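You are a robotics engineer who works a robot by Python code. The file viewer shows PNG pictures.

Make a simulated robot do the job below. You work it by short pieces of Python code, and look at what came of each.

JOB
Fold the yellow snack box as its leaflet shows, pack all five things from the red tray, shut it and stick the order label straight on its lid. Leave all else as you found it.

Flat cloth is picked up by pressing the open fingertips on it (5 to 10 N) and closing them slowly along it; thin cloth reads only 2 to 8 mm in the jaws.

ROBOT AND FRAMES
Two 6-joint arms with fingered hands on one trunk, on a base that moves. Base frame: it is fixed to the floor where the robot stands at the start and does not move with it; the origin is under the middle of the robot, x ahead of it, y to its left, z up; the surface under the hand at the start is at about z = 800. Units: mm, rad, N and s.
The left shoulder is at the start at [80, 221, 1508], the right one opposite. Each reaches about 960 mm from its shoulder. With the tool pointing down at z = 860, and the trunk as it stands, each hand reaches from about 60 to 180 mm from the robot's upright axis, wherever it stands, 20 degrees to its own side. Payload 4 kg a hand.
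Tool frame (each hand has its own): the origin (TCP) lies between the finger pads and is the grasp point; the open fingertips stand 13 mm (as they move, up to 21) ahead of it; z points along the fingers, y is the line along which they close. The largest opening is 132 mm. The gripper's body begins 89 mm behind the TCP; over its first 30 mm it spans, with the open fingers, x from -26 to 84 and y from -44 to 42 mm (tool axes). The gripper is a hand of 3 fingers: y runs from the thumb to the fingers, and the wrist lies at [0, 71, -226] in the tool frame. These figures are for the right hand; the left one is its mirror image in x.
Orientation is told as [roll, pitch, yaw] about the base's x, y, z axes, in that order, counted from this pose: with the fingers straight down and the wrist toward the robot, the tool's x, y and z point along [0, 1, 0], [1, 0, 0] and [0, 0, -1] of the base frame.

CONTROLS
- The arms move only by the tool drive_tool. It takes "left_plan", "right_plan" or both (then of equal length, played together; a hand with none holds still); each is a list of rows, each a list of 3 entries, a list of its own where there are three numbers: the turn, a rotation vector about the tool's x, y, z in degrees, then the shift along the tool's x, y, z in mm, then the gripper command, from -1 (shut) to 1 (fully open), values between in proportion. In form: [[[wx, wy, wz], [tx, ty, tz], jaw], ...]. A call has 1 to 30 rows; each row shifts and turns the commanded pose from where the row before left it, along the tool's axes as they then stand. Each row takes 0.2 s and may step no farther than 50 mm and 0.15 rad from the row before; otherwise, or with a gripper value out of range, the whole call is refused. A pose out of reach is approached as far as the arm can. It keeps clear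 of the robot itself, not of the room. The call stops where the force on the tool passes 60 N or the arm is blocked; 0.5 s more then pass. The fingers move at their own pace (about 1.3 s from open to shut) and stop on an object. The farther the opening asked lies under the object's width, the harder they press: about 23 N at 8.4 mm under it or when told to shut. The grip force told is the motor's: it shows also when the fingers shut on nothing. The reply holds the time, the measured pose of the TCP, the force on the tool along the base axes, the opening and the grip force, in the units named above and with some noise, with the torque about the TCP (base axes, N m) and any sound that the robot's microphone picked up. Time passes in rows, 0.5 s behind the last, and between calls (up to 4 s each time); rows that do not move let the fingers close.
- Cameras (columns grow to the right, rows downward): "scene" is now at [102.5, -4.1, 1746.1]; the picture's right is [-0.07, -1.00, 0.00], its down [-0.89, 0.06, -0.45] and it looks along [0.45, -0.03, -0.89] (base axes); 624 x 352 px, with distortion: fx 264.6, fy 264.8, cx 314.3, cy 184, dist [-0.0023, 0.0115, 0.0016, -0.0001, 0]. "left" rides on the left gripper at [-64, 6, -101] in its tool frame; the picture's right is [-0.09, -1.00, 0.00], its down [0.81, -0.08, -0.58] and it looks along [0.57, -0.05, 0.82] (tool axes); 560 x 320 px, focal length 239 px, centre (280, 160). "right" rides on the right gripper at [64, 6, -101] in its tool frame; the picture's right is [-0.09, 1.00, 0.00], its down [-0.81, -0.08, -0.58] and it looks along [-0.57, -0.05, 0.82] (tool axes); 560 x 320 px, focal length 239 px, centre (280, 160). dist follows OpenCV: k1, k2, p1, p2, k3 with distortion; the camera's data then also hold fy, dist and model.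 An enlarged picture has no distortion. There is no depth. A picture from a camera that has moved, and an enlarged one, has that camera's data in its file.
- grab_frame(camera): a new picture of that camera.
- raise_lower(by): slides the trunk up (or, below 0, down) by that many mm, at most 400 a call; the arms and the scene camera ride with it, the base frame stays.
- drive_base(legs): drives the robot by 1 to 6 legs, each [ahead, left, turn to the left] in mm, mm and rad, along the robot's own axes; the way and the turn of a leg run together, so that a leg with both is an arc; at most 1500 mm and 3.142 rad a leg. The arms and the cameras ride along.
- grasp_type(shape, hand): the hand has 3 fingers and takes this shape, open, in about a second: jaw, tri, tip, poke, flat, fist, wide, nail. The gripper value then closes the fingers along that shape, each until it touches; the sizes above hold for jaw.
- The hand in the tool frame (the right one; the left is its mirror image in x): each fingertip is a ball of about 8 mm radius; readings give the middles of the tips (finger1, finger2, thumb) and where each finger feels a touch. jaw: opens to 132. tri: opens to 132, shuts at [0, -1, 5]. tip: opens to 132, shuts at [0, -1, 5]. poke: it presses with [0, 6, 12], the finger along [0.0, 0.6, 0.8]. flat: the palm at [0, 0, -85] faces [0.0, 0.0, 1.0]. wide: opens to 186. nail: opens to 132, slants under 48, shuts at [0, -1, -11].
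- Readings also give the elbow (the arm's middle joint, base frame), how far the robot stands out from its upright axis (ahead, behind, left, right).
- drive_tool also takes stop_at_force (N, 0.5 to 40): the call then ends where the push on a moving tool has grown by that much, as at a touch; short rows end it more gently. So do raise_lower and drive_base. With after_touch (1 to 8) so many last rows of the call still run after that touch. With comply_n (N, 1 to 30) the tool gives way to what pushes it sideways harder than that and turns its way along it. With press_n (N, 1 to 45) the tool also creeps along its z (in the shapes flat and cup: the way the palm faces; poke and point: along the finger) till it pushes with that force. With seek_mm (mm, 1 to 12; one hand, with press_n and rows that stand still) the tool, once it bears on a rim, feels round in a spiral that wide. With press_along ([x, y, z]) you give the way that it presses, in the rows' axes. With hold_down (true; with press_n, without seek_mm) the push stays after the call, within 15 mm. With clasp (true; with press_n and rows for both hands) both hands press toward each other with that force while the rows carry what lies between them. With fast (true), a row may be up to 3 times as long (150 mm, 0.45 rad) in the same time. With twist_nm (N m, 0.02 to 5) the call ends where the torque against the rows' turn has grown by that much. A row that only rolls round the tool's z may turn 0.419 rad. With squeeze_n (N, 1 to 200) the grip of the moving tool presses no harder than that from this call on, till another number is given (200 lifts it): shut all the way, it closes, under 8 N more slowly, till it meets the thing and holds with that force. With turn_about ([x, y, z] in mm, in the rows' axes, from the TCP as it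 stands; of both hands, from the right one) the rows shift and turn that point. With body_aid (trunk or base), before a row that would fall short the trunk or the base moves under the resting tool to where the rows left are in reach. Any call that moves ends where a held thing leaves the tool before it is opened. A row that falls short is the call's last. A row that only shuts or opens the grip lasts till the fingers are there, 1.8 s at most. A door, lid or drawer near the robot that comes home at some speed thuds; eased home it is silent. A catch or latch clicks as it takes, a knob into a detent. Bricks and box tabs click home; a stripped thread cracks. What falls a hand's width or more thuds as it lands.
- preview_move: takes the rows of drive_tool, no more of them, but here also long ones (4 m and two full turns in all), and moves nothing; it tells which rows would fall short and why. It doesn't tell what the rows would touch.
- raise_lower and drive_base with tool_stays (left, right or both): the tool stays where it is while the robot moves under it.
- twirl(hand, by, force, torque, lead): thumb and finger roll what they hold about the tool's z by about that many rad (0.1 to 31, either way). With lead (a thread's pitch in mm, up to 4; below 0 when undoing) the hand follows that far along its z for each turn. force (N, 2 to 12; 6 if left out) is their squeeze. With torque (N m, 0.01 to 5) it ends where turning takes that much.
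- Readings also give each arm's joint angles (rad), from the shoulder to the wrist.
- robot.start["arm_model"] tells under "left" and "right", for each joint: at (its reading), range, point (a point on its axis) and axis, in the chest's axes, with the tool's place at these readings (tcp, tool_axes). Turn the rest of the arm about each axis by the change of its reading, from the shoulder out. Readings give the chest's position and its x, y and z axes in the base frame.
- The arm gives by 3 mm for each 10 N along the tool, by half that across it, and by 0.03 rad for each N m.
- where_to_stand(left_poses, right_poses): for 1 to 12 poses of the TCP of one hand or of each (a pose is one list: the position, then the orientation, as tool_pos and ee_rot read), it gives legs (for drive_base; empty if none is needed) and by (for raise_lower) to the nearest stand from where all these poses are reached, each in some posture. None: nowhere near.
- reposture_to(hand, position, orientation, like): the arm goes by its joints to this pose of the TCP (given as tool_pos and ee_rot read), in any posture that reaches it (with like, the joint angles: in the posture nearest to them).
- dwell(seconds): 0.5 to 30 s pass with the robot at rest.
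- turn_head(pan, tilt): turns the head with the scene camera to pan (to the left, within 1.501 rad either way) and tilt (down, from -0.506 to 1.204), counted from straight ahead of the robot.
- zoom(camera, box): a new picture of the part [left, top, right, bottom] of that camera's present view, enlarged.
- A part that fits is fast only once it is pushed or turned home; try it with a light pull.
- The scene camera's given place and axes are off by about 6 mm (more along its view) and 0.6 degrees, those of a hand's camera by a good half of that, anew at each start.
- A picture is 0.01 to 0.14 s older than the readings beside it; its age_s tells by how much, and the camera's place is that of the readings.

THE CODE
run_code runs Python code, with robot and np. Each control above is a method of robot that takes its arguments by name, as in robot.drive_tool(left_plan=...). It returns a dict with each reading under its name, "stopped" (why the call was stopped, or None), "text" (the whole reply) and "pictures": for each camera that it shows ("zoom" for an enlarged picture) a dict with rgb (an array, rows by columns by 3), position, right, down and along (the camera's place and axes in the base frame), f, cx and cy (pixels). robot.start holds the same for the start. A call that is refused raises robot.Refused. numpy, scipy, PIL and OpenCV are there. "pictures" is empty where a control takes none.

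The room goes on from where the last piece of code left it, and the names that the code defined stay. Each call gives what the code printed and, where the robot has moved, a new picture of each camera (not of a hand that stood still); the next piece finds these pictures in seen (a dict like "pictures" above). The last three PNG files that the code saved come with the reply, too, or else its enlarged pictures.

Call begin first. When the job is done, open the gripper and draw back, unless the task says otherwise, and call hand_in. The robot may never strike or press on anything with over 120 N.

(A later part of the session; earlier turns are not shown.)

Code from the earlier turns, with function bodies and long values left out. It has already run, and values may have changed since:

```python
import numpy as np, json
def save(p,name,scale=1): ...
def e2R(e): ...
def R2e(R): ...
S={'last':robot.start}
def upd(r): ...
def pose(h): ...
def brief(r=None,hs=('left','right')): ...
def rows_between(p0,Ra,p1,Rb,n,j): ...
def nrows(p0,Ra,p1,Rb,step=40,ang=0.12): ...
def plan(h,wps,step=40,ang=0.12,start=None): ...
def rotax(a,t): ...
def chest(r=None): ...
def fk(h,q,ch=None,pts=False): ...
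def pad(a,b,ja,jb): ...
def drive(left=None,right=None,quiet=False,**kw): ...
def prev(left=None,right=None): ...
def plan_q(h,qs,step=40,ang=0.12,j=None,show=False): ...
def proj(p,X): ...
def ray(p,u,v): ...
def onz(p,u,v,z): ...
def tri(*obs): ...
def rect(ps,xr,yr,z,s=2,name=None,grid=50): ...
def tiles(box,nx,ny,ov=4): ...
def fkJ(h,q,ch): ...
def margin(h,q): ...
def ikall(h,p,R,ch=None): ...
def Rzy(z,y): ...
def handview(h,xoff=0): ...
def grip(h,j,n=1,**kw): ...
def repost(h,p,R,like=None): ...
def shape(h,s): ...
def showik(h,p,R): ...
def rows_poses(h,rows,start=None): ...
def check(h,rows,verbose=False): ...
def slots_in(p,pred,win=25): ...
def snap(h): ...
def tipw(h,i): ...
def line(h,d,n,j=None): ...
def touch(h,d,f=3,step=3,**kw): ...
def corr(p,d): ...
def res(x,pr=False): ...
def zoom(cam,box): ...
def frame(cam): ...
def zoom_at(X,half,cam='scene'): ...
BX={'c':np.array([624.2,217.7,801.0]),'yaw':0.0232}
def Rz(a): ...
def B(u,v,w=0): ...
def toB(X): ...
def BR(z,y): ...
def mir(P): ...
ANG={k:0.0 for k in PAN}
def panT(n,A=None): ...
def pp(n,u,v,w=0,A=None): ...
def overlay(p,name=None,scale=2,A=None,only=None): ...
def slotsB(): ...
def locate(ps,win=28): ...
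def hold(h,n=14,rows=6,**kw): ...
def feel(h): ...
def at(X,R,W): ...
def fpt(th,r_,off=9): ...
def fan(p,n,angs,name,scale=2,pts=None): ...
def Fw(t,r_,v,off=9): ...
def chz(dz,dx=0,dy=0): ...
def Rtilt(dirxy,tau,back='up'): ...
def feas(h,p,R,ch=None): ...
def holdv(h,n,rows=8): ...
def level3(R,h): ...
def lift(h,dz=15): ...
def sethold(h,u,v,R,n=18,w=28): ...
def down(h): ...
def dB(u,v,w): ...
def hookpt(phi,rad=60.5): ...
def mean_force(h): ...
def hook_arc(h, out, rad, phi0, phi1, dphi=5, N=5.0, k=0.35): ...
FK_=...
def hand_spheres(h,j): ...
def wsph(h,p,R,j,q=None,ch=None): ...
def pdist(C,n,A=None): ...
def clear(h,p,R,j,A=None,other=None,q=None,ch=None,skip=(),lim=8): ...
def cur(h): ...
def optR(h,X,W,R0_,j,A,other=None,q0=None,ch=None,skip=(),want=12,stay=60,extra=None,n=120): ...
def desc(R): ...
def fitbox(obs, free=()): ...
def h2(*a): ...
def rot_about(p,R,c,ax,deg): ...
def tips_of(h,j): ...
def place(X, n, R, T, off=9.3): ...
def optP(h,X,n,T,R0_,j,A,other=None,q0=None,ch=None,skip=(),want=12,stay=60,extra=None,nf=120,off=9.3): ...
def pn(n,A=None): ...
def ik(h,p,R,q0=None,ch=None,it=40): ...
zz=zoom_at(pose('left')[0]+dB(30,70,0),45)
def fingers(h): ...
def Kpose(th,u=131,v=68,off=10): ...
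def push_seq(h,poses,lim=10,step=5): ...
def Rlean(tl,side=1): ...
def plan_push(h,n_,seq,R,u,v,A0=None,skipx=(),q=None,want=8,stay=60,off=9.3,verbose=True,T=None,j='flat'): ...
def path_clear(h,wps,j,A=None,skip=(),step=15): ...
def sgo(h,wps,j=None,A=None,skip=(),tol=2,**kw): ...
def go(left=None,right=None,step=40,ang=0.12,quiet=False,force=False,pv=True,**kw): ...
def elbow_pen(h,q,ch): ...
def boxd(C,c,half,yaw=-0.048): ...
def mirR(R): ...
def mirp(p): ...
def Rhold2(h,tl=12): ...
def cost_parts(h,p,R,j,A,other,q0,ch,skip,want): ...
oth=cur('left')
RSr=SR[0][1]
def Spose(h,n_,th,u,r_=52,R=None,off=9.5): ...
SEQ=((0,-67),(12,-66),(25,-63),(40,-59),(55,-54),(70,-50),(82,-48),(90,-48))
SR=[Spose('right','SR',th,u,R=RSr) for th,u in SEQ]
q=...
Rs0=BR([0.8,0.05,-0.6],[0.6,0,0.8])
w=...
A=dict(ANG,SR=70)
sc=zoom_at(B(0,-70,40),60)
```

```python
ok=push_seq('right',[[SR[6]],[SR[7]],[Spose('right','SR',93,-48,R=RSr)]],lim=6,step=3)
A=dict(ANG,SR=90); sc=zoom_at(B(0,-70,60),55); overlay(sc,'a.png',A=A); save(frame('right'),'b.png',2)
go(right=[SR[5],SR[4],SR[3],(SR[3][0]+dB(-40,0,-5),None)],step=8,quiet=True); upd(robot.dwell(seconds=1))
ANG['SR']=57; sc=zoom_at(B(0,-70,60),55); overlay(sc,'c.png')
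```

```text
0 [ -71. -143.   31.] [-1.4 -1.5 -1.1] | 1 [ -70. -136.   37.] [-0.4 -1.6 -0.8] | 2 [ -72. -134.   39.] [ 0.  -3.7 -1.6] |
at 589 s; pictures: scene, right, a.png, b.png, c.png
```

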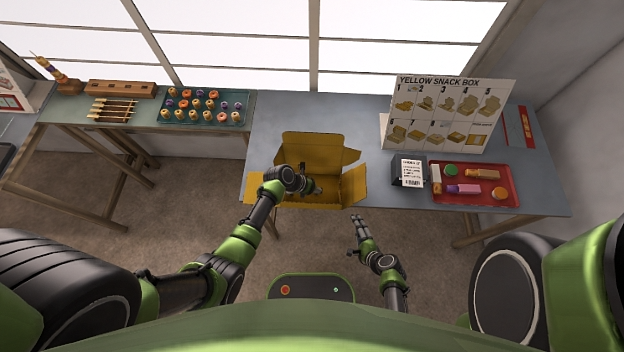

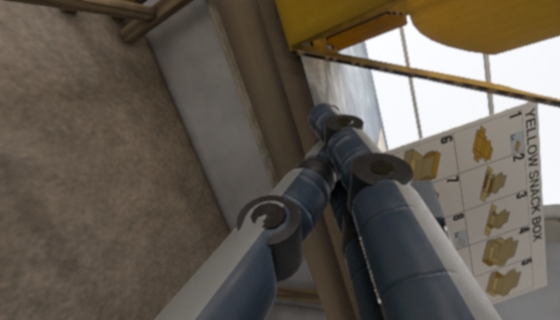

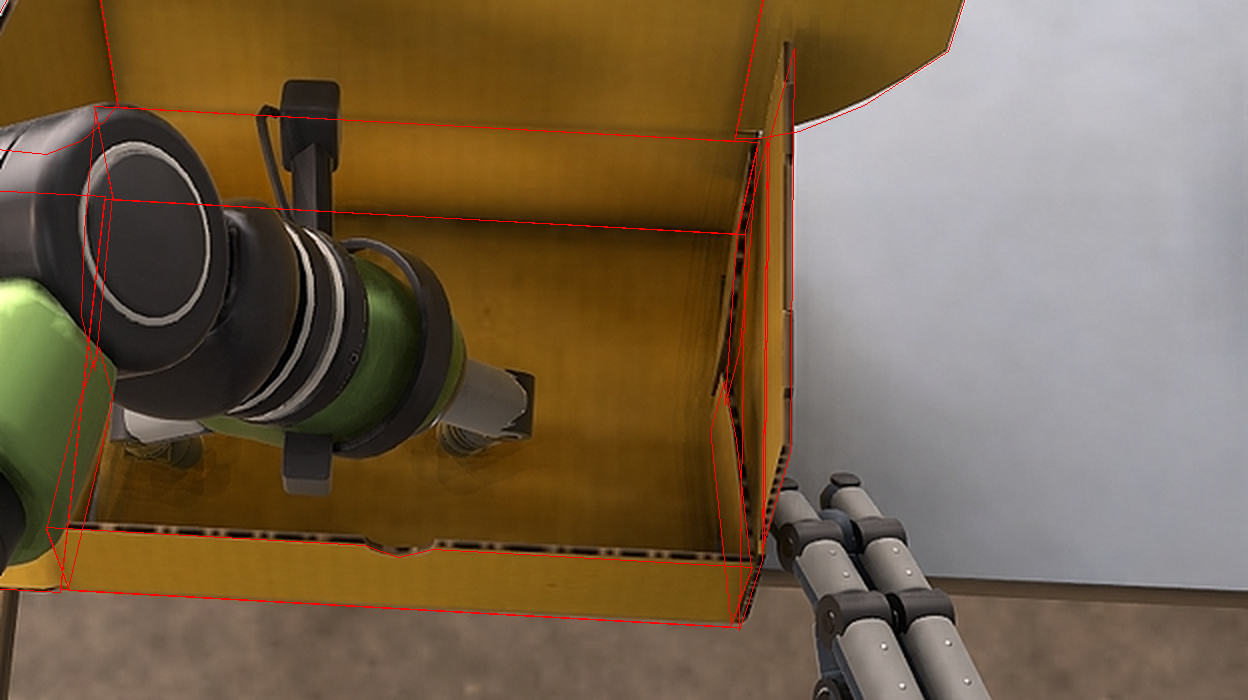

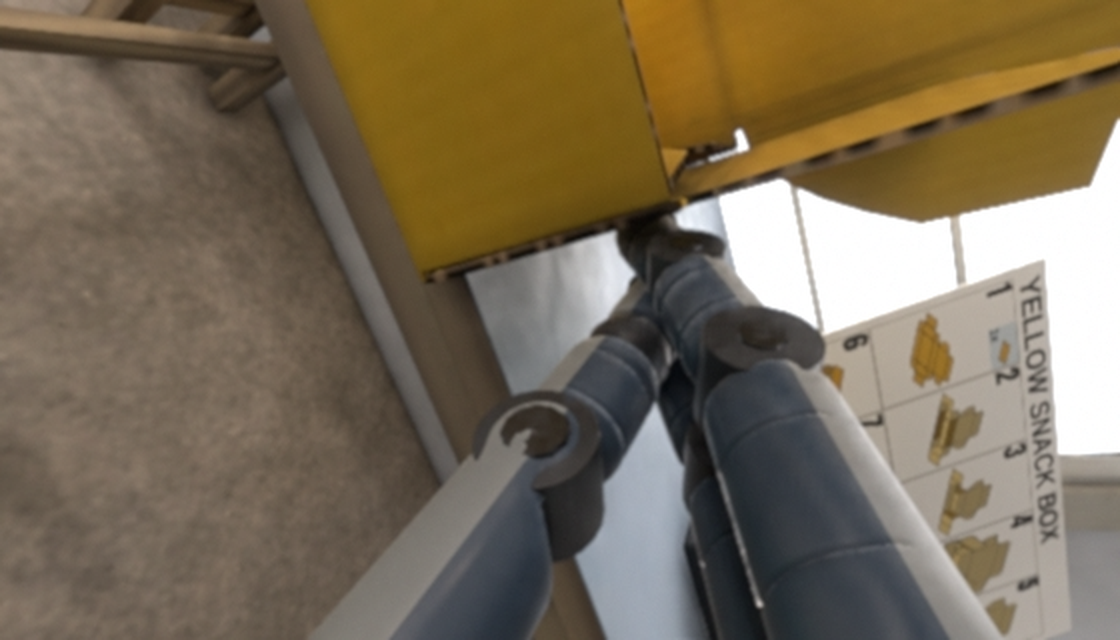

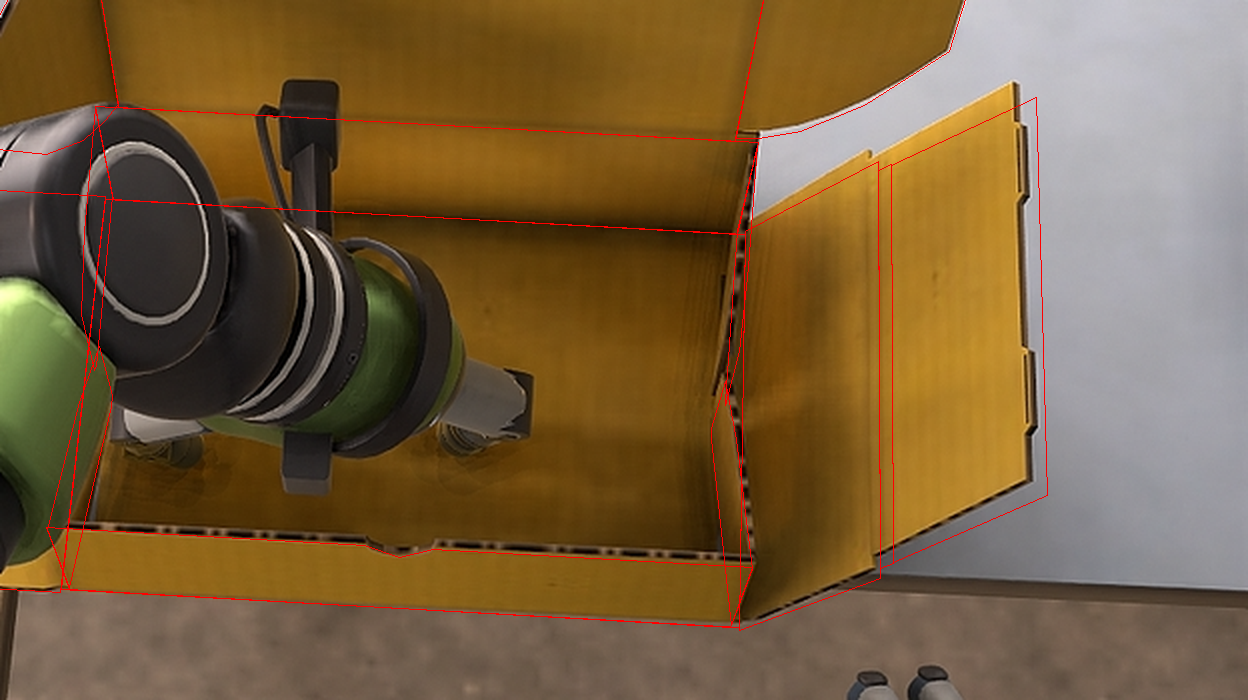

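```python
ANG.update(SR=60,F=88.5,K=89.5); BX['c']+=dB(1.5,0,0)
def BE(e): return Rz(BX['yaw'])@e2R(e)
RSl=mirR(RSr); Rs0l=mirR(Rs0)
lift('left',20)
w=[(B(-25,30,125),None),(B(-60,110,135),BE([0,-0.45,0.6])),(B(-90,165,110),Rs0l)]
print(path_clear('left',w,0.2)); sgo('left',w,j=0.2,quiet=True)
r=shape('left','flat'); print(r['left_fingertips'])
w=[(B(-130,-160,20),Rs0),(B(-125,-140,130),Rs0)]
print(path_clear('right',w,'flat')); sgo('right',w,quiet=True)
r=shape('right','jaw'); r=grip('right',0.2)
w=[(B(-60,-50,140),BE([0,-0.45,-0.6])),(B(-25,-25,125),Rhold2('right')),(B(-16,-25,40),Rhold2('right'))]
print(path_clear('right',w,0.2)); sgo('right',w,j=0.2,quiet=True)
r=sethold('right',-16,-25,Rhold2('right'),n=20,w=26)
sc=zoom_at(B(0,40,40),70); overlay(sc,'a.png')
```

```text
{}
[[-11.3, 25.7, 16.0], [12.2, 25.8, 15.8], [0.0, 22.9, 0.6]]
{}
{}
t 610.5 stopped None
  right [506.3, 193.4, 819.1] [0.206, -0.031, -1.62] F [-3.0, -3.4, 20.5] w 78.5 gf 0.0
['right_touch: [-, [-15.7, 49.7, 13.3], [-4.9, -52.3, 12.7]]']
at 611 s; pictures: scene, right, left, a.png
```

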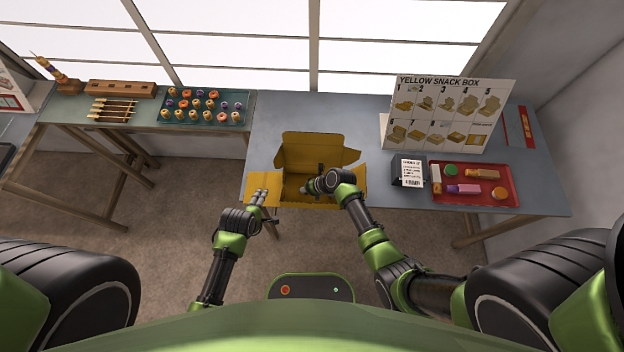

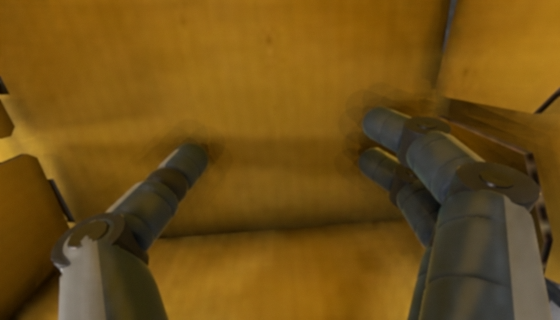

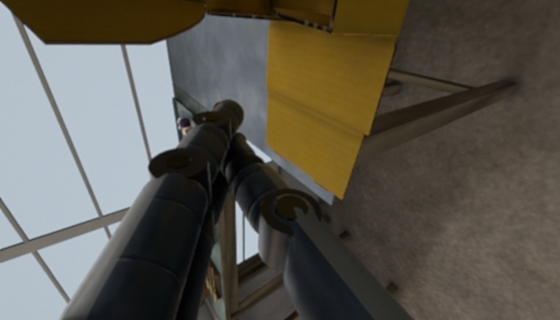

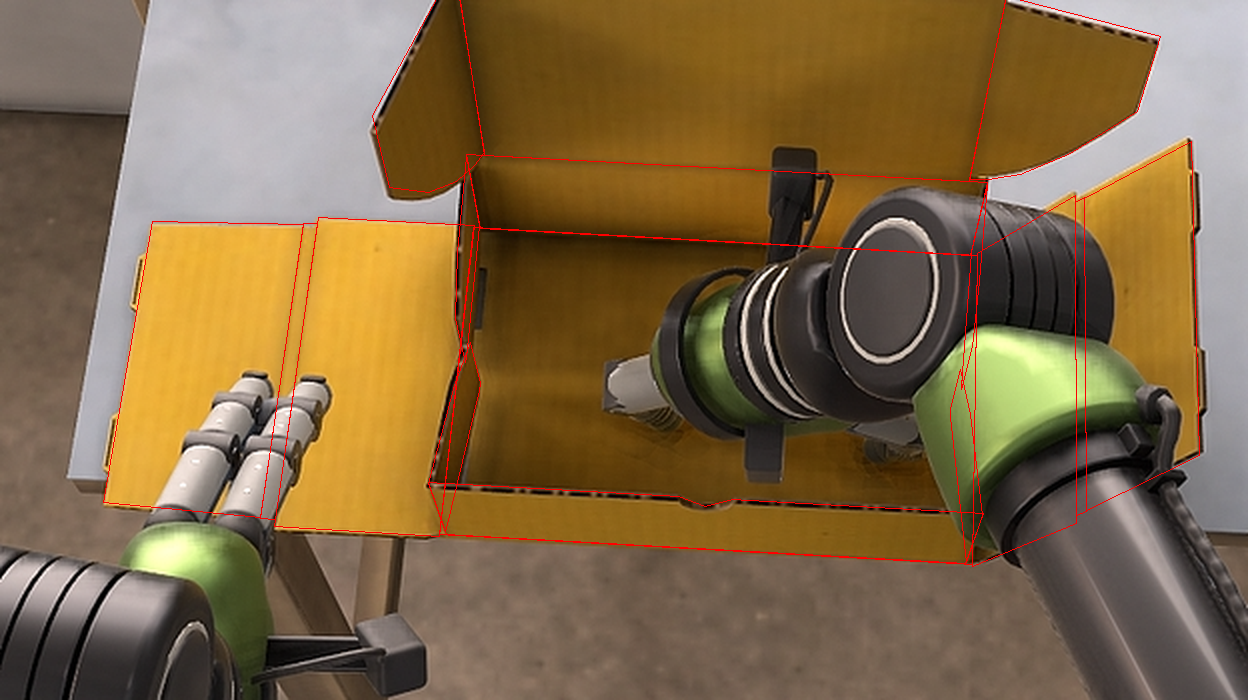

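```python
SEQ=((0,-71),(12,-70),(25,-67),(40,-61),(55,-54),(70,-50),(82,-48),(90,-48))
SLp=[Spose('left','SL',th,u,R=RSl) for th,u in SEQ]
w=[(B(-125,160,30),Rs0l),(B(-125,160,-25),Rs0l),(SLp[0][0]+dB(-22,-8,-10),RSl),(SLp[0][0]+dB(-2,0,-10),RSl)]
print(path_clear('left',w,'flat'))
sgo('left',w,step=20,tol=1,quiet=True)
ok=push_seq('left',[[SLp[0],SLp[1]],[SLp[2]],[SLp[3]],[SLp[4],SLp[5]],[SLp[6]],[SLp[7]]],lim=9)
A=dict(ANG,SL=90); sc=zoom_at(B(0,70,60),55); overlay(sc,'a.png',A=A); save(frame('left'),'b.png',2)
if ok:
    go(left=[SLp[5],SLp[4],SLp[3],(SLp[3][0]+dB(-40,0,-5),None)],step=8,quiet=True); upd(robot.dwell(seconds=1))
ANG['SL']=58; sc=zoom_at(B(0,70,60),55); overlay(sc,'c.png')
```

```text
{'table': (6.5, 'ftip')}
0 [-94. 170. -22.] [-1.6  1.1 -2.1] | 1 [-91. 170. -13.] [-2.6  0.7 -3.5] | 2 [-86. 169.   2.] [-0.9  1.  -2.6] | 3 [-74. 151.  24.] [ 0.   1.6 -1.7] | 4 [-71. 143.  32.] [ 0.2  2.1 -1.4] | 5 [-73. 136.  32.] [ 0.8  3.1 -2.1] |
at 630 s; pictures: scene, left, a.png, b.png, c.png
```

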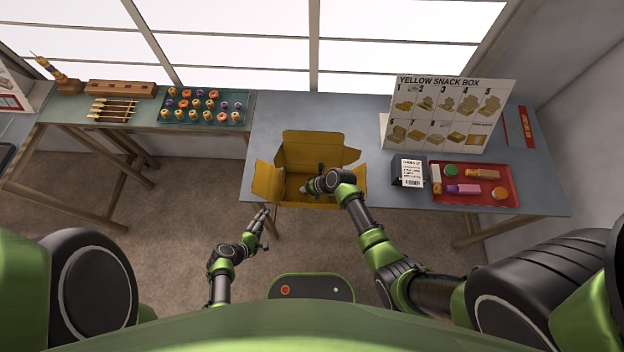

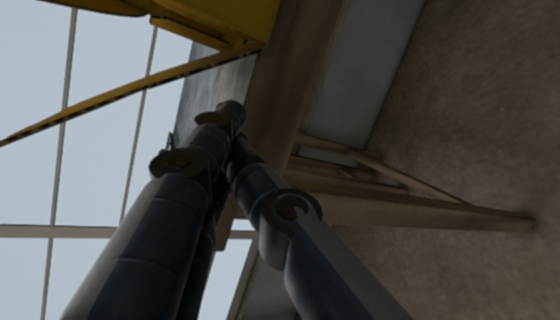

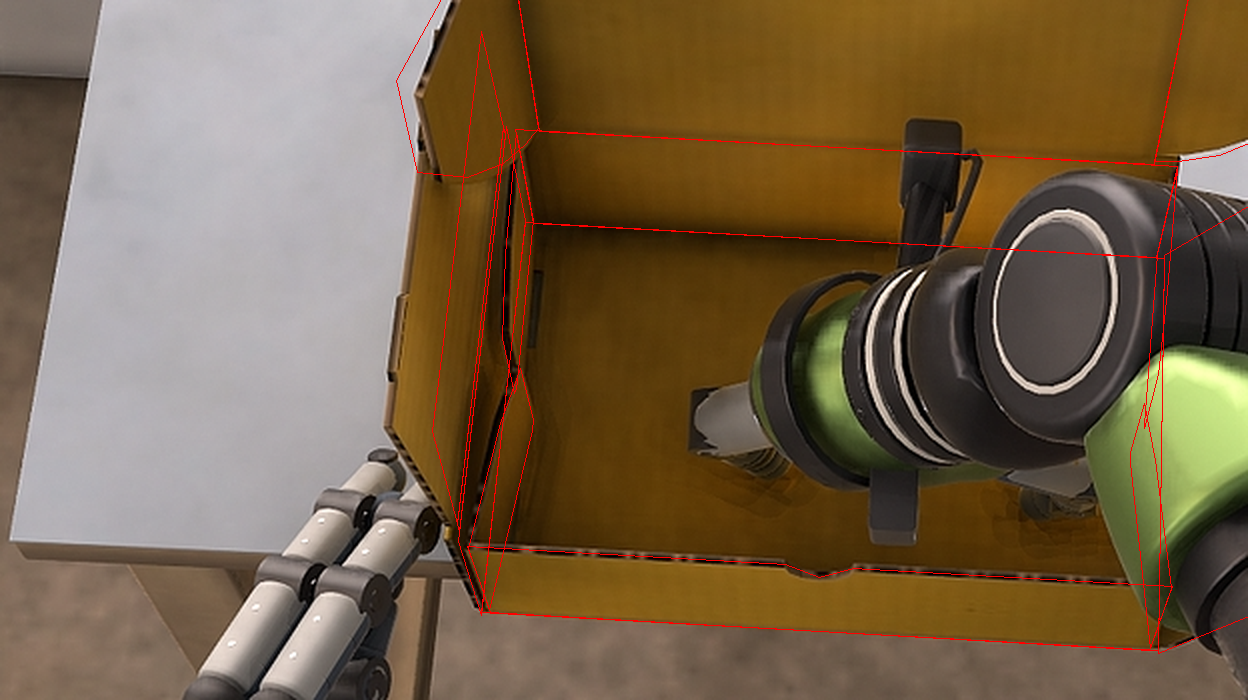

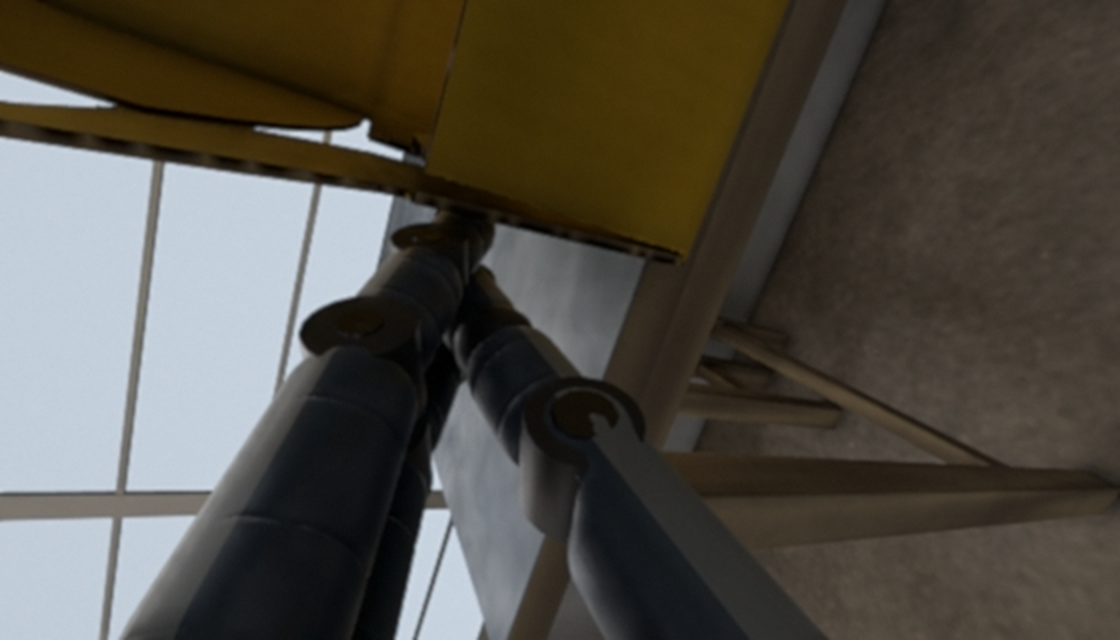

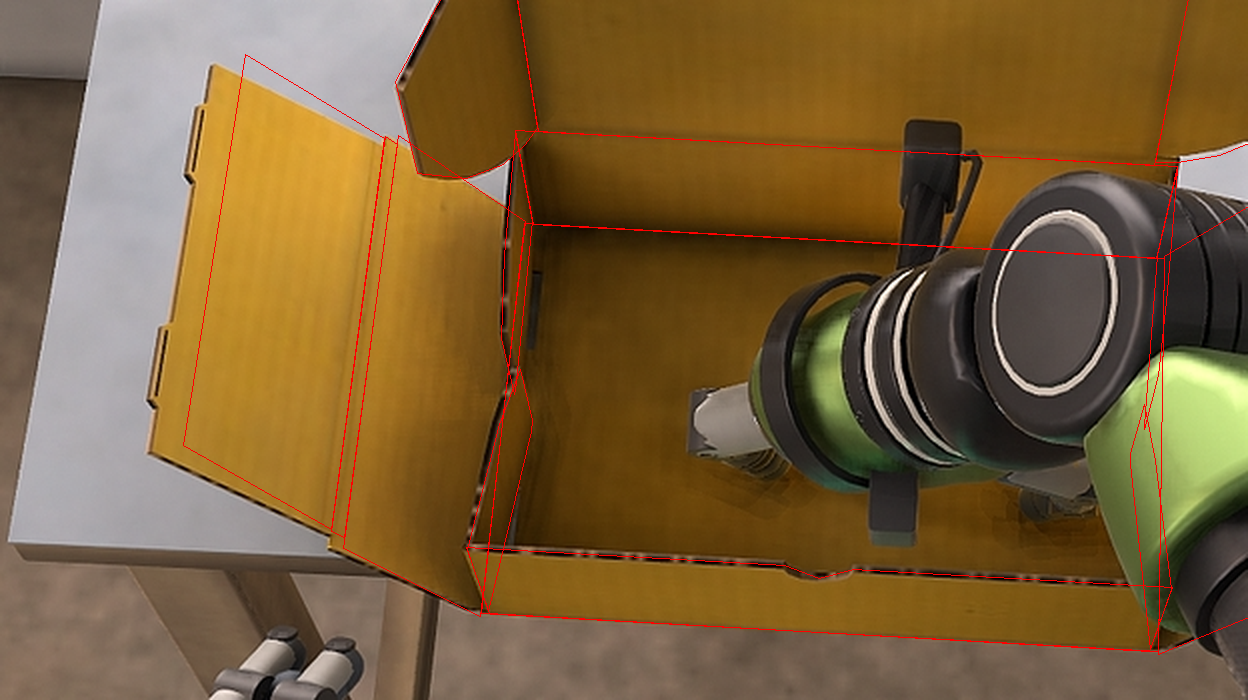

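```python
ANG.update(SL=54,IL=-1,dL=65,eFL=93,eFR=94)
def roll_pose(h,S_,Phi,r_,wG,u=-10,lean=10,tilt=None,dist=None,offT=9.5,offG=9.3):
    s=1 if h=='left' else -1; k='L' if s>0 else 'R'; A=dict(ANG); A.update({'S'+k:S_,'T'+k:Phi/2,'I'+k:Phi/2})
    T=toB(pp('I'+k,u,s*(194.5+r_),-offT,A))
    if tilt is None: G=toB(pp('S'+k,u,s*(116+wG),-offG,A))
    else: G=T+dist*np.array([0,s*np.cos(np.radians(tilt)),-np.sin(np.radians(tilt))])
    y=G-T; d=np.linalg.norm(y); y/=d; z=np.array([0,s*y[2],-s*y[1]]); z=z*np.cos(np.radians(lean))+np.array([np.sin(np.radians(lean)),0,0])
    R=BR(z,y); j=max(-1,(d-16.3)/65.5-1)
    return at(B(*((T+G)/2)),R,[0,0,4.3]),R,j,A
def roll_plan(h,S0):
    P=[roll_pose(h,S0-9,0,45,0,tilt=55,dist=64,offT=11),roll_pose(h,S0+12,0,45,0,tilt=55,dist=64,offT=11),roll_pose(h,86,10,45,0,tilt=55,dist=64,offT=11),roll_pose(h,90,35,45,0,tilt=52,dist=64,offT=11),
       roll_pose(h,90,60,45,62,offT=10.5),roll_pose(h,90,75,45,60,offT=10.5),roll_pose(h,90,90,45,58,offT=10),roll_pose(h,90,105,45,54),roll_pose(h,90,120,45,50),roll_pose(h,90,135,44,46),roll_pose(h,90,150,43,43),roll_pose(h,90,162,42,40),roll_pose(h,90,172,41,37),roll_pose(h,90,180,40,35)]
    return P
lift('right',20)
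w=[(B(-25,-25,125),None),(B(-70,-110,160),BE([0,-0.35,-1.0])),(B(-60,-215,170),Rtilt((0.3,1),30,'down'))]
print(path_clear('right',w,0.2))
RP=roll_plan('right',60); ph=B(-16,36,14); Rh=Rhold2('left'); qh=ik('left',ph,Rh,[-0.3,0.1,0,1.2,0.75,-1,1.4])[0]; oth=wsph('left',ph,Rh,-0.3,qh); q=None
for p,R,j,A in RP:
    s_=[x for x in ikall('right',p,R) if x[5]<0] if q is None else [ik('right',p,R,q)[0]]
    if not s_: print('no ik',np.round(toB(p)),desc(R)); continue
    q=s_[0]; print(np.round(toB(p)),round(j,2),desc(R),np.round(q,2),round(ik('right',p,R,q)[1],1),round(elbow_pen('right',q,None)),clear('right',p,R,j,A,oth,q)[1])
```

```text
{}
no ik [ -11. -224.   65.] z[ 0.17  0.81 -0.56] y[ 0.   -0.57 -0.82]
[ -11. -186.   90.] -0.27 z[ 0.17  0.81 -0.56] y[ 0.   -0.57 -0.82] [ 0.51  0.22  0.    0.8   1.48 -1.89  0.92] 0.0 0 {'IR': (1.9, 'ttip')}
[ -11. -149.  100.] -0.27 z[ 0.17  0.81 -0.56] y[ 0.   -0.57 -0.82] [ 0.42  0.15  0.    0.94  1.55 -1.82  1.  ] 0.0 0 {'IR': (2.0, 'ttip')}
[ -11. -120.   99.] -0.27 z[ 0.17  0.78 -0.61] y[-0.   -0.62 -0.79] [ 0.34  0.09  0.    1.04  1.55 -1.72  1.03] 0.0 0 {'IR': (2.0, 'ttip')}
[ -11. -105.   89.] -0.24 z[ 0.17  0.7  -0.69] y[ 0.   -0.7  -0.71] [ 0.27  0.05  0.    1.14  1.48 -1.62  1.07] 0.0 0 {'eFR': (5.0, 'ftip'), 'SR': (-1.8, 'ftip'), 'TR': (4.4, 'ftip'), 'IR': (1.5, 'ttip')}
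[ -11. -101.   83.] -0.23 z[ 0.17  0.58 -0.8 ] y[ 0.   -0.81 -0.58] [ 0.2   0.    0.    1.29  1.34 -1.51  1.15] 0.0 0 {'eFR': (5.3, 'ftip'), 'SR': (-1.5, 'ftip'), 'TR': (5.5, 'ftip'), 'IR': (1.5, 'ttip')}
[-11. -98.  76.] -0.25 z[ 0.17  0.43 -0.89] y[ 0.   -0.9  -0.44] [ 0.12 -0.03  0.    1.39  1.18 -1.41  1.24] 0.0 0 {'eFR': (5.6, 'ftip'), 'SR': (-1.1, 'ftip'), 'TR': (6.7, 'ftip'), 'IR': (0.9, 'ttip')}
[-11. -96.  68.] -0.28 z[ 0.17  0.3  -0.94] y[-0.   -0.95 -0.31] [ 0.04 -0.04  0.    1.44  1.04 -1.34  1.32] 0.0 0 {'eFR': (5.9, 'ftip'), 'eKR': (7.6, 'ftip'), 'SR': (-0.8, 'ftip'), 'IR': (0.4, 'ttip')}
[-11. -97.  60.] -0.34 z[ 0.17  0.18 -0.97] y[-0.   -0.98 -0.18] [-0.03 -0.04  0.    1.47  0.91 -1.28  1.4 ] 0.0 0 {'eFR': (6.2, 'ftip'), 'eKR': (7.2, 'ftip'), 'SR': (-0.6, 'ftip'), 'IR': (0.4, 'ttip')}
[-11. -99.  52.] -0.44 z[ 0.17  0.08 -0.98] y[ 0.   -1.   -0.08] [-0.09 -0.04  0.    1.48  0.79 -1.24  1.47] 0.0 0 {'eFR': (6.4, 'ftip'), 'eKR': (6.9, 'ftip'), 'SR': (-0.4, 'ftip'), 'IR': (0.3, 'ttip')}
[ -11. -102.   46.] -0.56 z[ 0.17 -0.04 -0.98] y[-0.   -1.    0.04] [-0.15 -0.03  0.    1.47  0.66 -1.21  1.55] 0.0 0 {'eFR': (6.6, 'ftip'), 'eKR': (6.7, 'ftip'), 'SR': (-0.3, 'ftip'), 'IR': (0.2, 'ttip')}
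[ -11. -106.   42.] -0.67 z[ 0.17 -0.1  -0.98] y[-0.   -0.99  0.11] [-0.18 -0.02  0.    1.46  0.58 -1.2   1.59] 0.0 0 {'eFR': (5.9, 'ftip'), 'eKR': (5.7, 'ftip'), 'SR': (-1.3, 'ftip'), 'IR': (-0.6, 'ttip')}
[ -11. -109.   39.] -0.77 z[ 0.17 -0.12 -0.98] y[ 0.   -0.99  0.12] [-0.18 -0.02  0.    1.46  0.57 -1.2   1.59] 0.0 0 {'eFR': (2.1, 'ttip'), 'eKR': (4.4, 'ftip'), 'SR': (-2.6, 'ftip'), 'IR': (-2.1, 'ttip')}
[ -11. -112.   38.] -0.86 z[ 0.17 -0.12 -0.98] y[-0.   -0.99  0.12] [-0.17 -0.02  0.    1.45  0.57 -1.2   1.58] 0.0 0 {'eFR': (-4.7, 'ttip'), 'eKR': (3.4, 'ftip'), 'SR': (-3.7, 'ftip'), 'IR': (-3.6, 'ttip')}
at 631 s; pictures: scene, right
```

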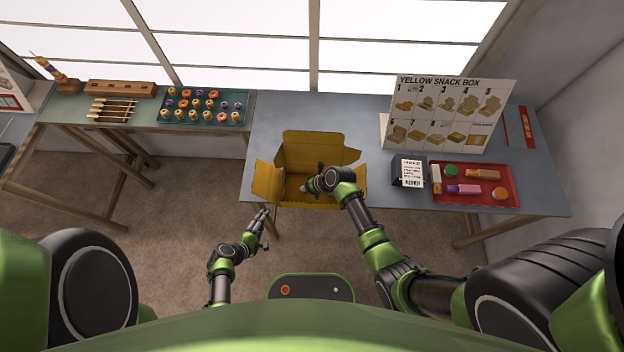

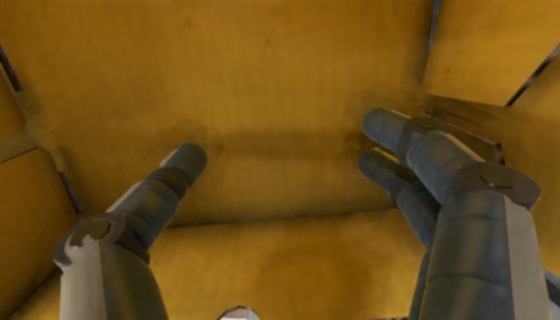

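```python
FK_[-1]=([(-43,-40),(-22,-13),(-8.5,4)],[(39,-39),(25,-7),(8,5)])
def roll_plan(h,S0):
    P=[roll_pose(h,S0-10,0,54,0,tilt=40,dist=64,offT=11),roll_pose(h,S0+12,0,54,0,tilt=44,dist=64,offT=11),roll_pose(h,86,10,52,0,tilt=48,dist=64,offT=11),roll_pose(h,90,35,49,0,tilt=48,dist=64,offT=11),
       roll_pose(h,90,60,47,63,offT=10.5,offG=11),roll_pose(h,90,75,46,60,offT=10.5,offG=10.5),roll_pose(h,90,90,45,58,offT=10,offG=10),roll_pose(h,90,105,45,54),roll_pose(h,90,120,45,50),roll_pose(h,90,135,44,46),roll_pose(h,90,150,43,43),roll_pose(h,90,162,42,40),roll_pose(h,90,172,41,37),roll_pose(h,90,180,40,35)]
    return P
RP=roll_plan('right',60)
w=[(B(-25,-25,125),None),(B(-50,-110,165),BE([0,-0.2,-1.4])),(B(-20,-235,165),BR([0.17,0.3,-0.94],[0,-1,0]),RP[0][2]),(RP[0][0]+dB(0,-12,40),RP[0][1]),RP[0][:2]]
print(path_clear('right',w,0.2)); print(path_clear('right',w,-0.27))
sgo('right',w[:3],j=0.2,quiet=True)
w2=[(B(-125,160,20),Rs0l),(B(-130,130,130),Rs0l)]
print(path_clear('left',w2,'flat')); sgo('left',w2,quiet=True)
r=shape('left','jaw'); r=grip('left',-0.3)
w2=[(B(-60,55,140),BE([0,-0.45,0.6])),(B(-25,34,125),Rhold2('left')),(B(-16,34,40),Rhold2('left'))]
print(path_clear('left',w2,-0.3)); sgo('left',w2,j=-0.3,quiet=True)
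r=sethold('left',-16,34,Rhold2('left'),n=24,w=26)
sgo('right',w[3:],j=-0.27,step=15)
sc=zoom_at(B(0,-70,60),65); overlay(sc,'a.png')
```

```text
{'IR': (5.8, 'ttip')}
{}
{}
{}
t 648.4 stopped None
  left [510.0, 251.2, 818.7] [-0.2, -0.039, 1.506] F [-3.8, 2.5, 25.5] w 44.9 gf 0.1
['left_touch: [-, [16.0, 30.8, 15.4], [4.8, -34.0, 14.4]]']
t 651.4 stopped None
  right [501.6, -18.9, 876.5] [0.176, 0.701, -1.626] F [-1.3, -1.2, 0.6] w 48.5 gf 0.0
at 651 s; pictures: scene, right, left, a.png
```

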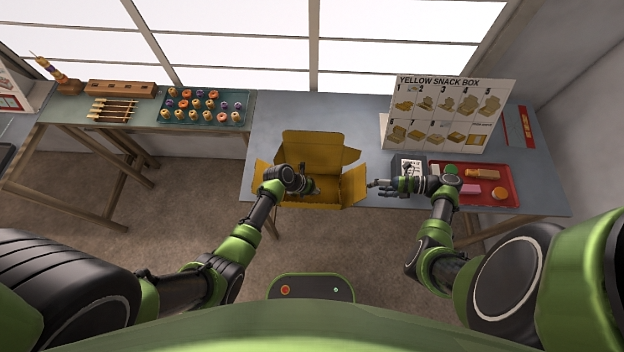

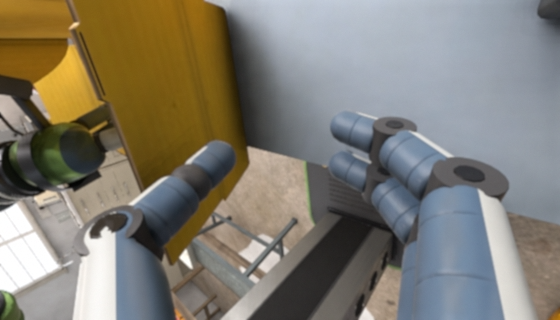

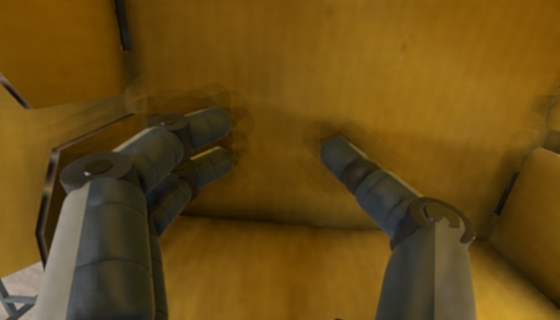

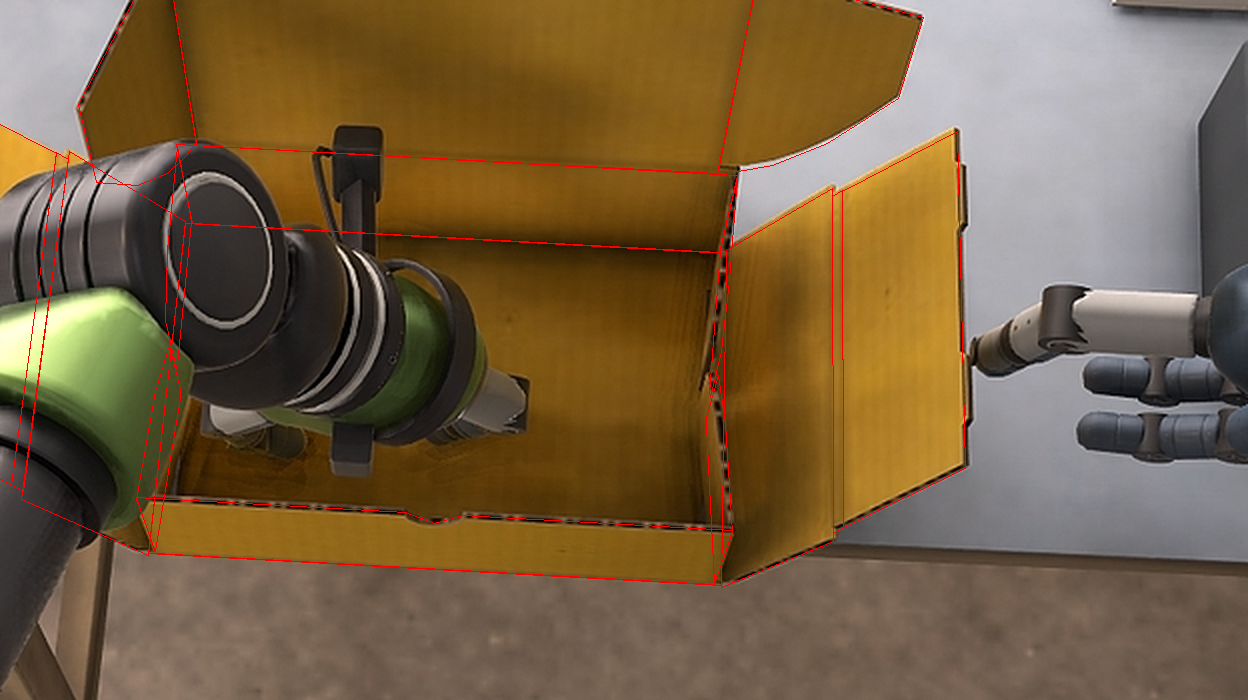

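```python
ok=push_seq('right',[[RP[1][:2]],[RP[2][:2]],[RP[3][:2]],[RP[4][:2]],[RP[5][:2],RP[6][:2]]],lim=9)
print(feel('right'))
A=RP[6][3]; sc=zoom_at(B(0,-60,60),50); overlay(sc,'a.png',A=A); overlay(frame('right'),'b.png',A=A,only=['SR','TR','IR','F'])
```

```text
0 [ -12. -192.  104.] [ 0.3 -0.2  0.5] | 1 [  -9. -152.  110.] [ 0.4 -0.8 -0. ] | 2 [ -10. -118.  105.] [-0.  -2.4  0.4] | 3 [ -12. -105.   90.] [ 0.2 -1.   2.9] | 4 [-11. -98.  76.] [-0.  -1.   1.5] | 
['right_touch: [-, -, [-5.2, -35.4, 15.1]]']
at 664 s; pictures: scene, right, a.png, b.png
```

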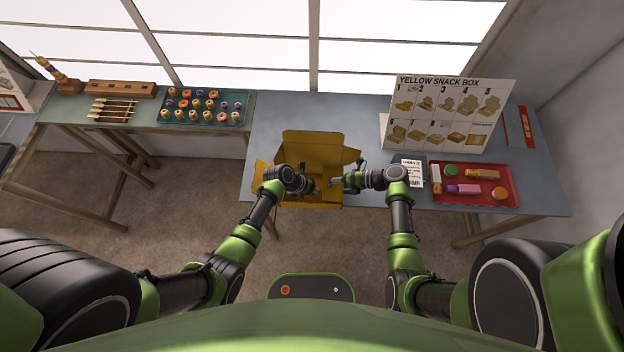

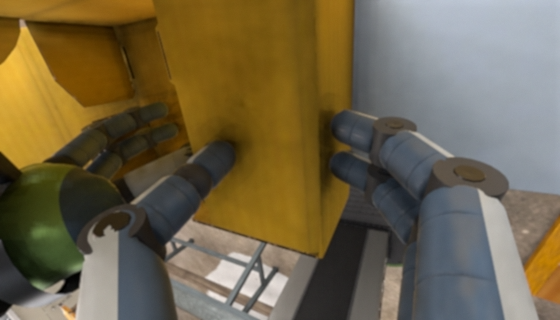

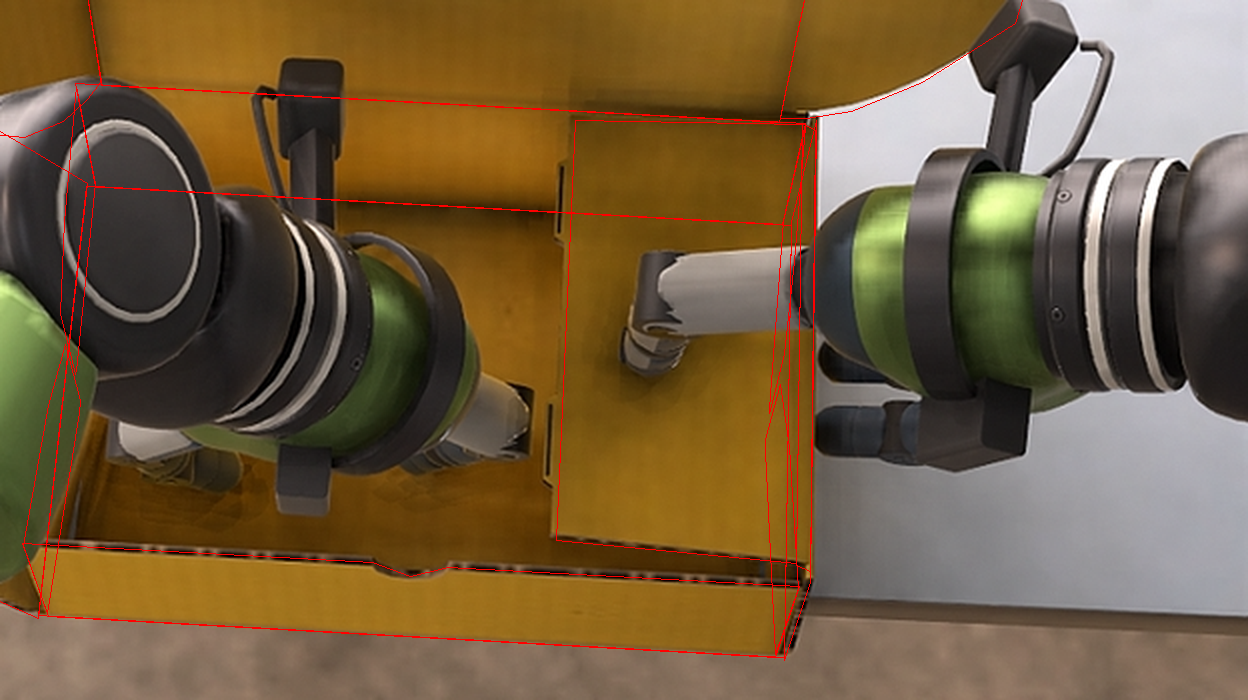

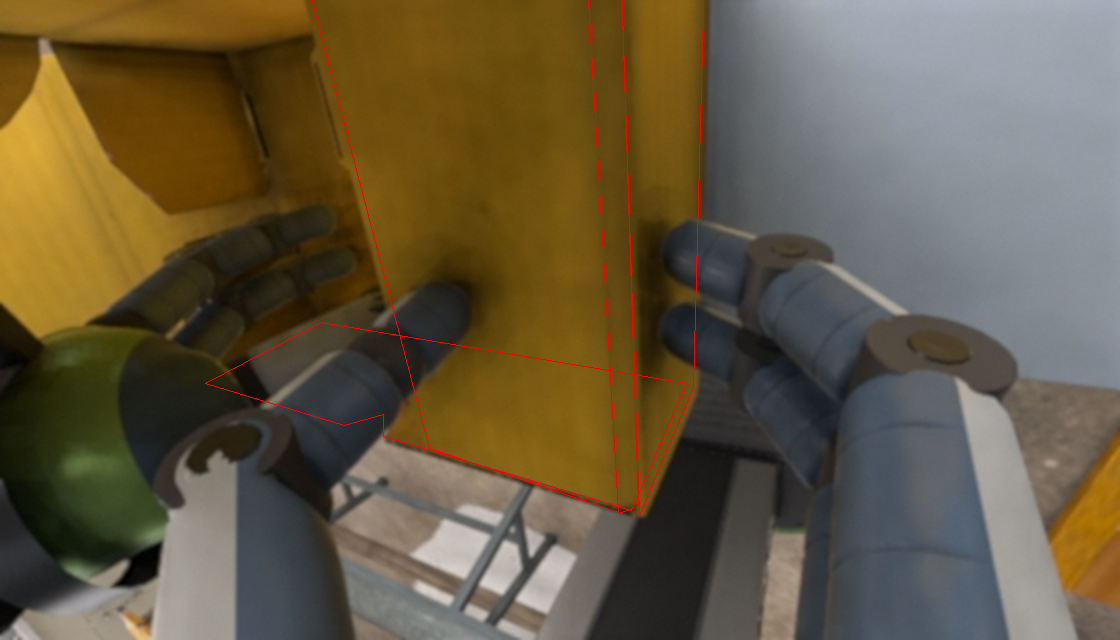

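```python
ok=push_seq('right',[[RP[7][:2]],[RP[8][:3]],[RP[9][:3]],[RP[10][:3]]],lim=9,step=4)
print(feel('right'),S['last']['right_finger_force'],S['last']['right_width'])
A=RP[10][3]; sc=zoom_at(B(0,-60,60),50); overlay(sc,'a.png',A=A); overlay(frame('right'),'b.png',A=A,only=['SR','TR','IR','F'])
```

```text
0 [-11. -97.  69.] [ 0.  -0.6  1.6] | 1 [-10. -97.  59.] [0.4 0.  1.7] | 2 [ -11. -100.   52.] [ 1.7 -0.2  2.1] | 3 [ -11. -103.   46.] [0.9 0.2 2.2] | 
['right_touch: [[12.1, 15.0, 3.7], [-10.6, 13.9, 4.8], [-1.4, -16.0, 7.6]]'] 3.1 28.5
at 671 s; pictures: scene, right, a.png, b.png
```

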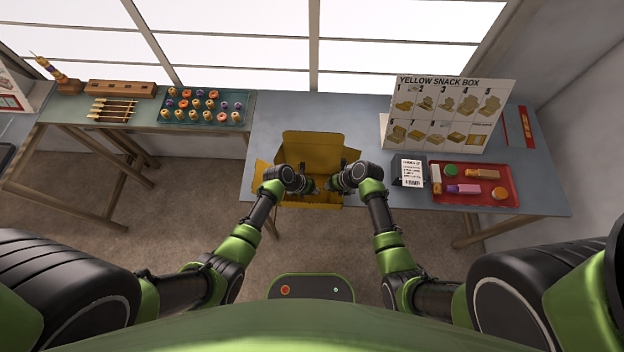

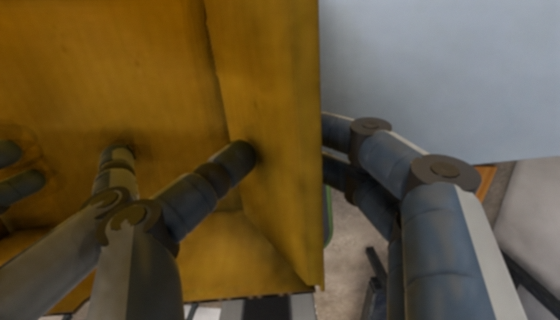

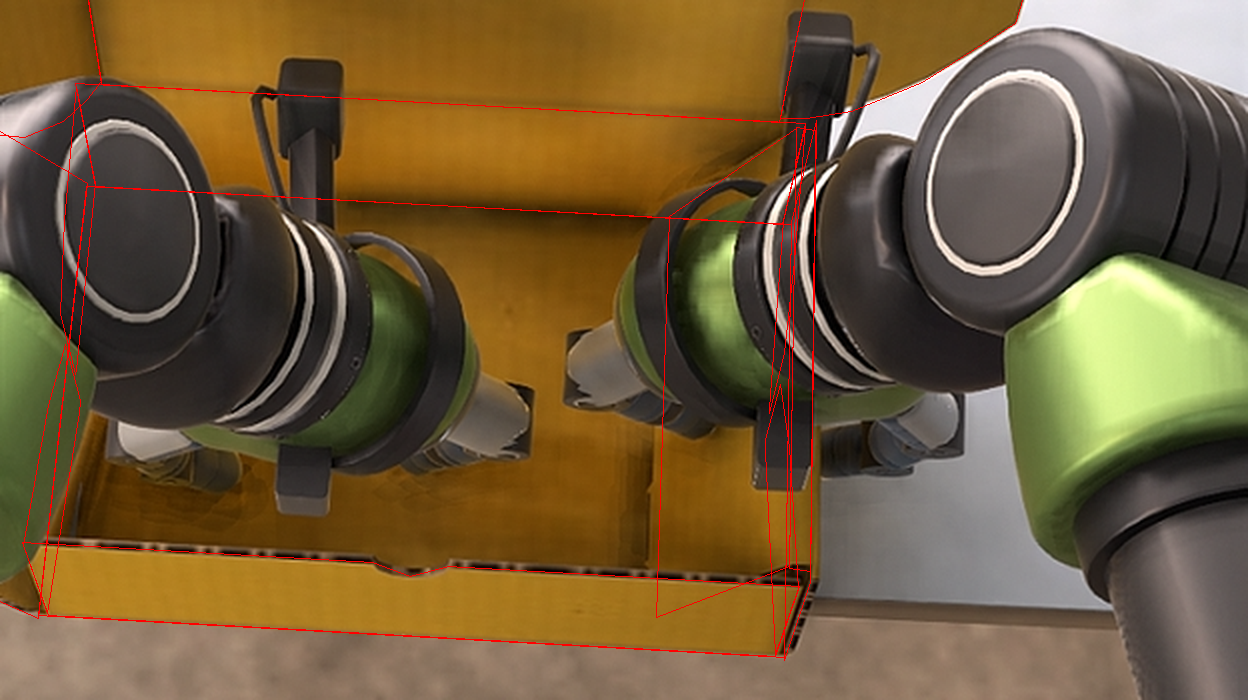

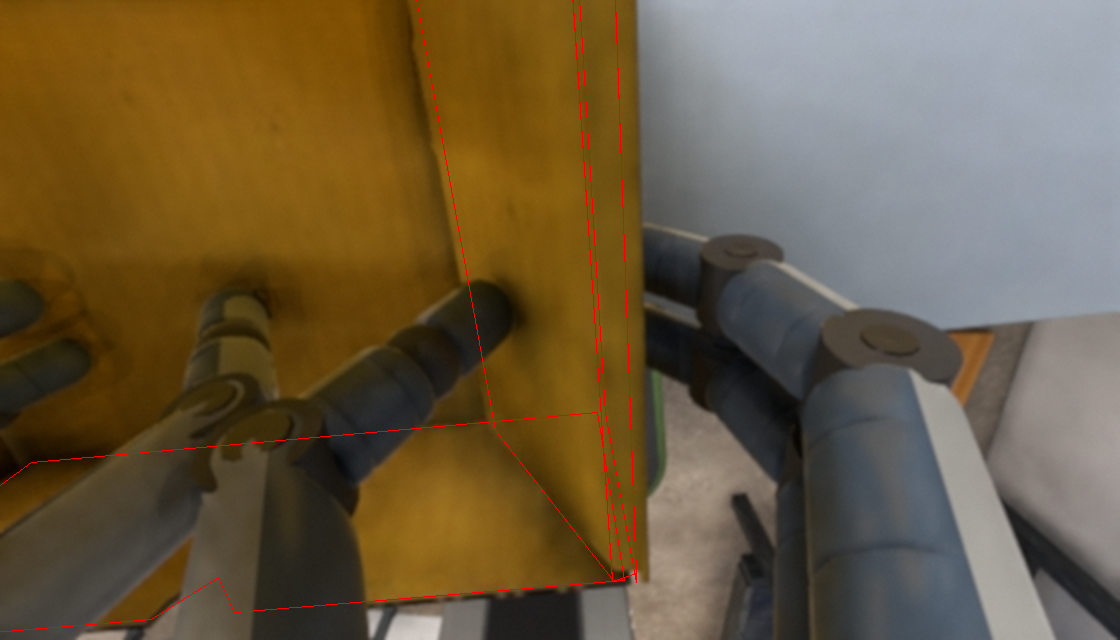

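```python
def upd(r):
    S['last']=r
    for l in r['text'].split('\n'):
        if any(k in l.lower() for k in ('sound','heard','click','thud','crack','microph')): print('  >>',l)
    return r
for k in (11,12,13):
    p,R,j,A=RP[k]; ok=push_seq('right',[[(p+dB(0,1,0),R,j)]],lim=12,step=3); print('   grip',S['last']['right_finger_force'],S['last']['right_width'])
    if not ok: break
A=RP[13][3]; sc=zoom_at(B(0,-60,60),50); overlay(sc,'a.png',A=A); overlay(frame('right'),'b.png',A=A,only=['SR','TR','IR','F']); save(frame('left'),'c.png',2)
```

```text
0 [ -10. -105.   42.] [-0.9 -3.2  5.7] | 
   grip 2.2 22.0
0 [ -11. -107.   40.] [1.2 3.6 6. ] | 
   grip 22.2 22.8
0 [ -12. -108.   41.] [0.7 9.1 9.7] | force high
   grip 22.7 22.6
at 675 s; pictures: scene, right, a.png, b.png, c.png
```

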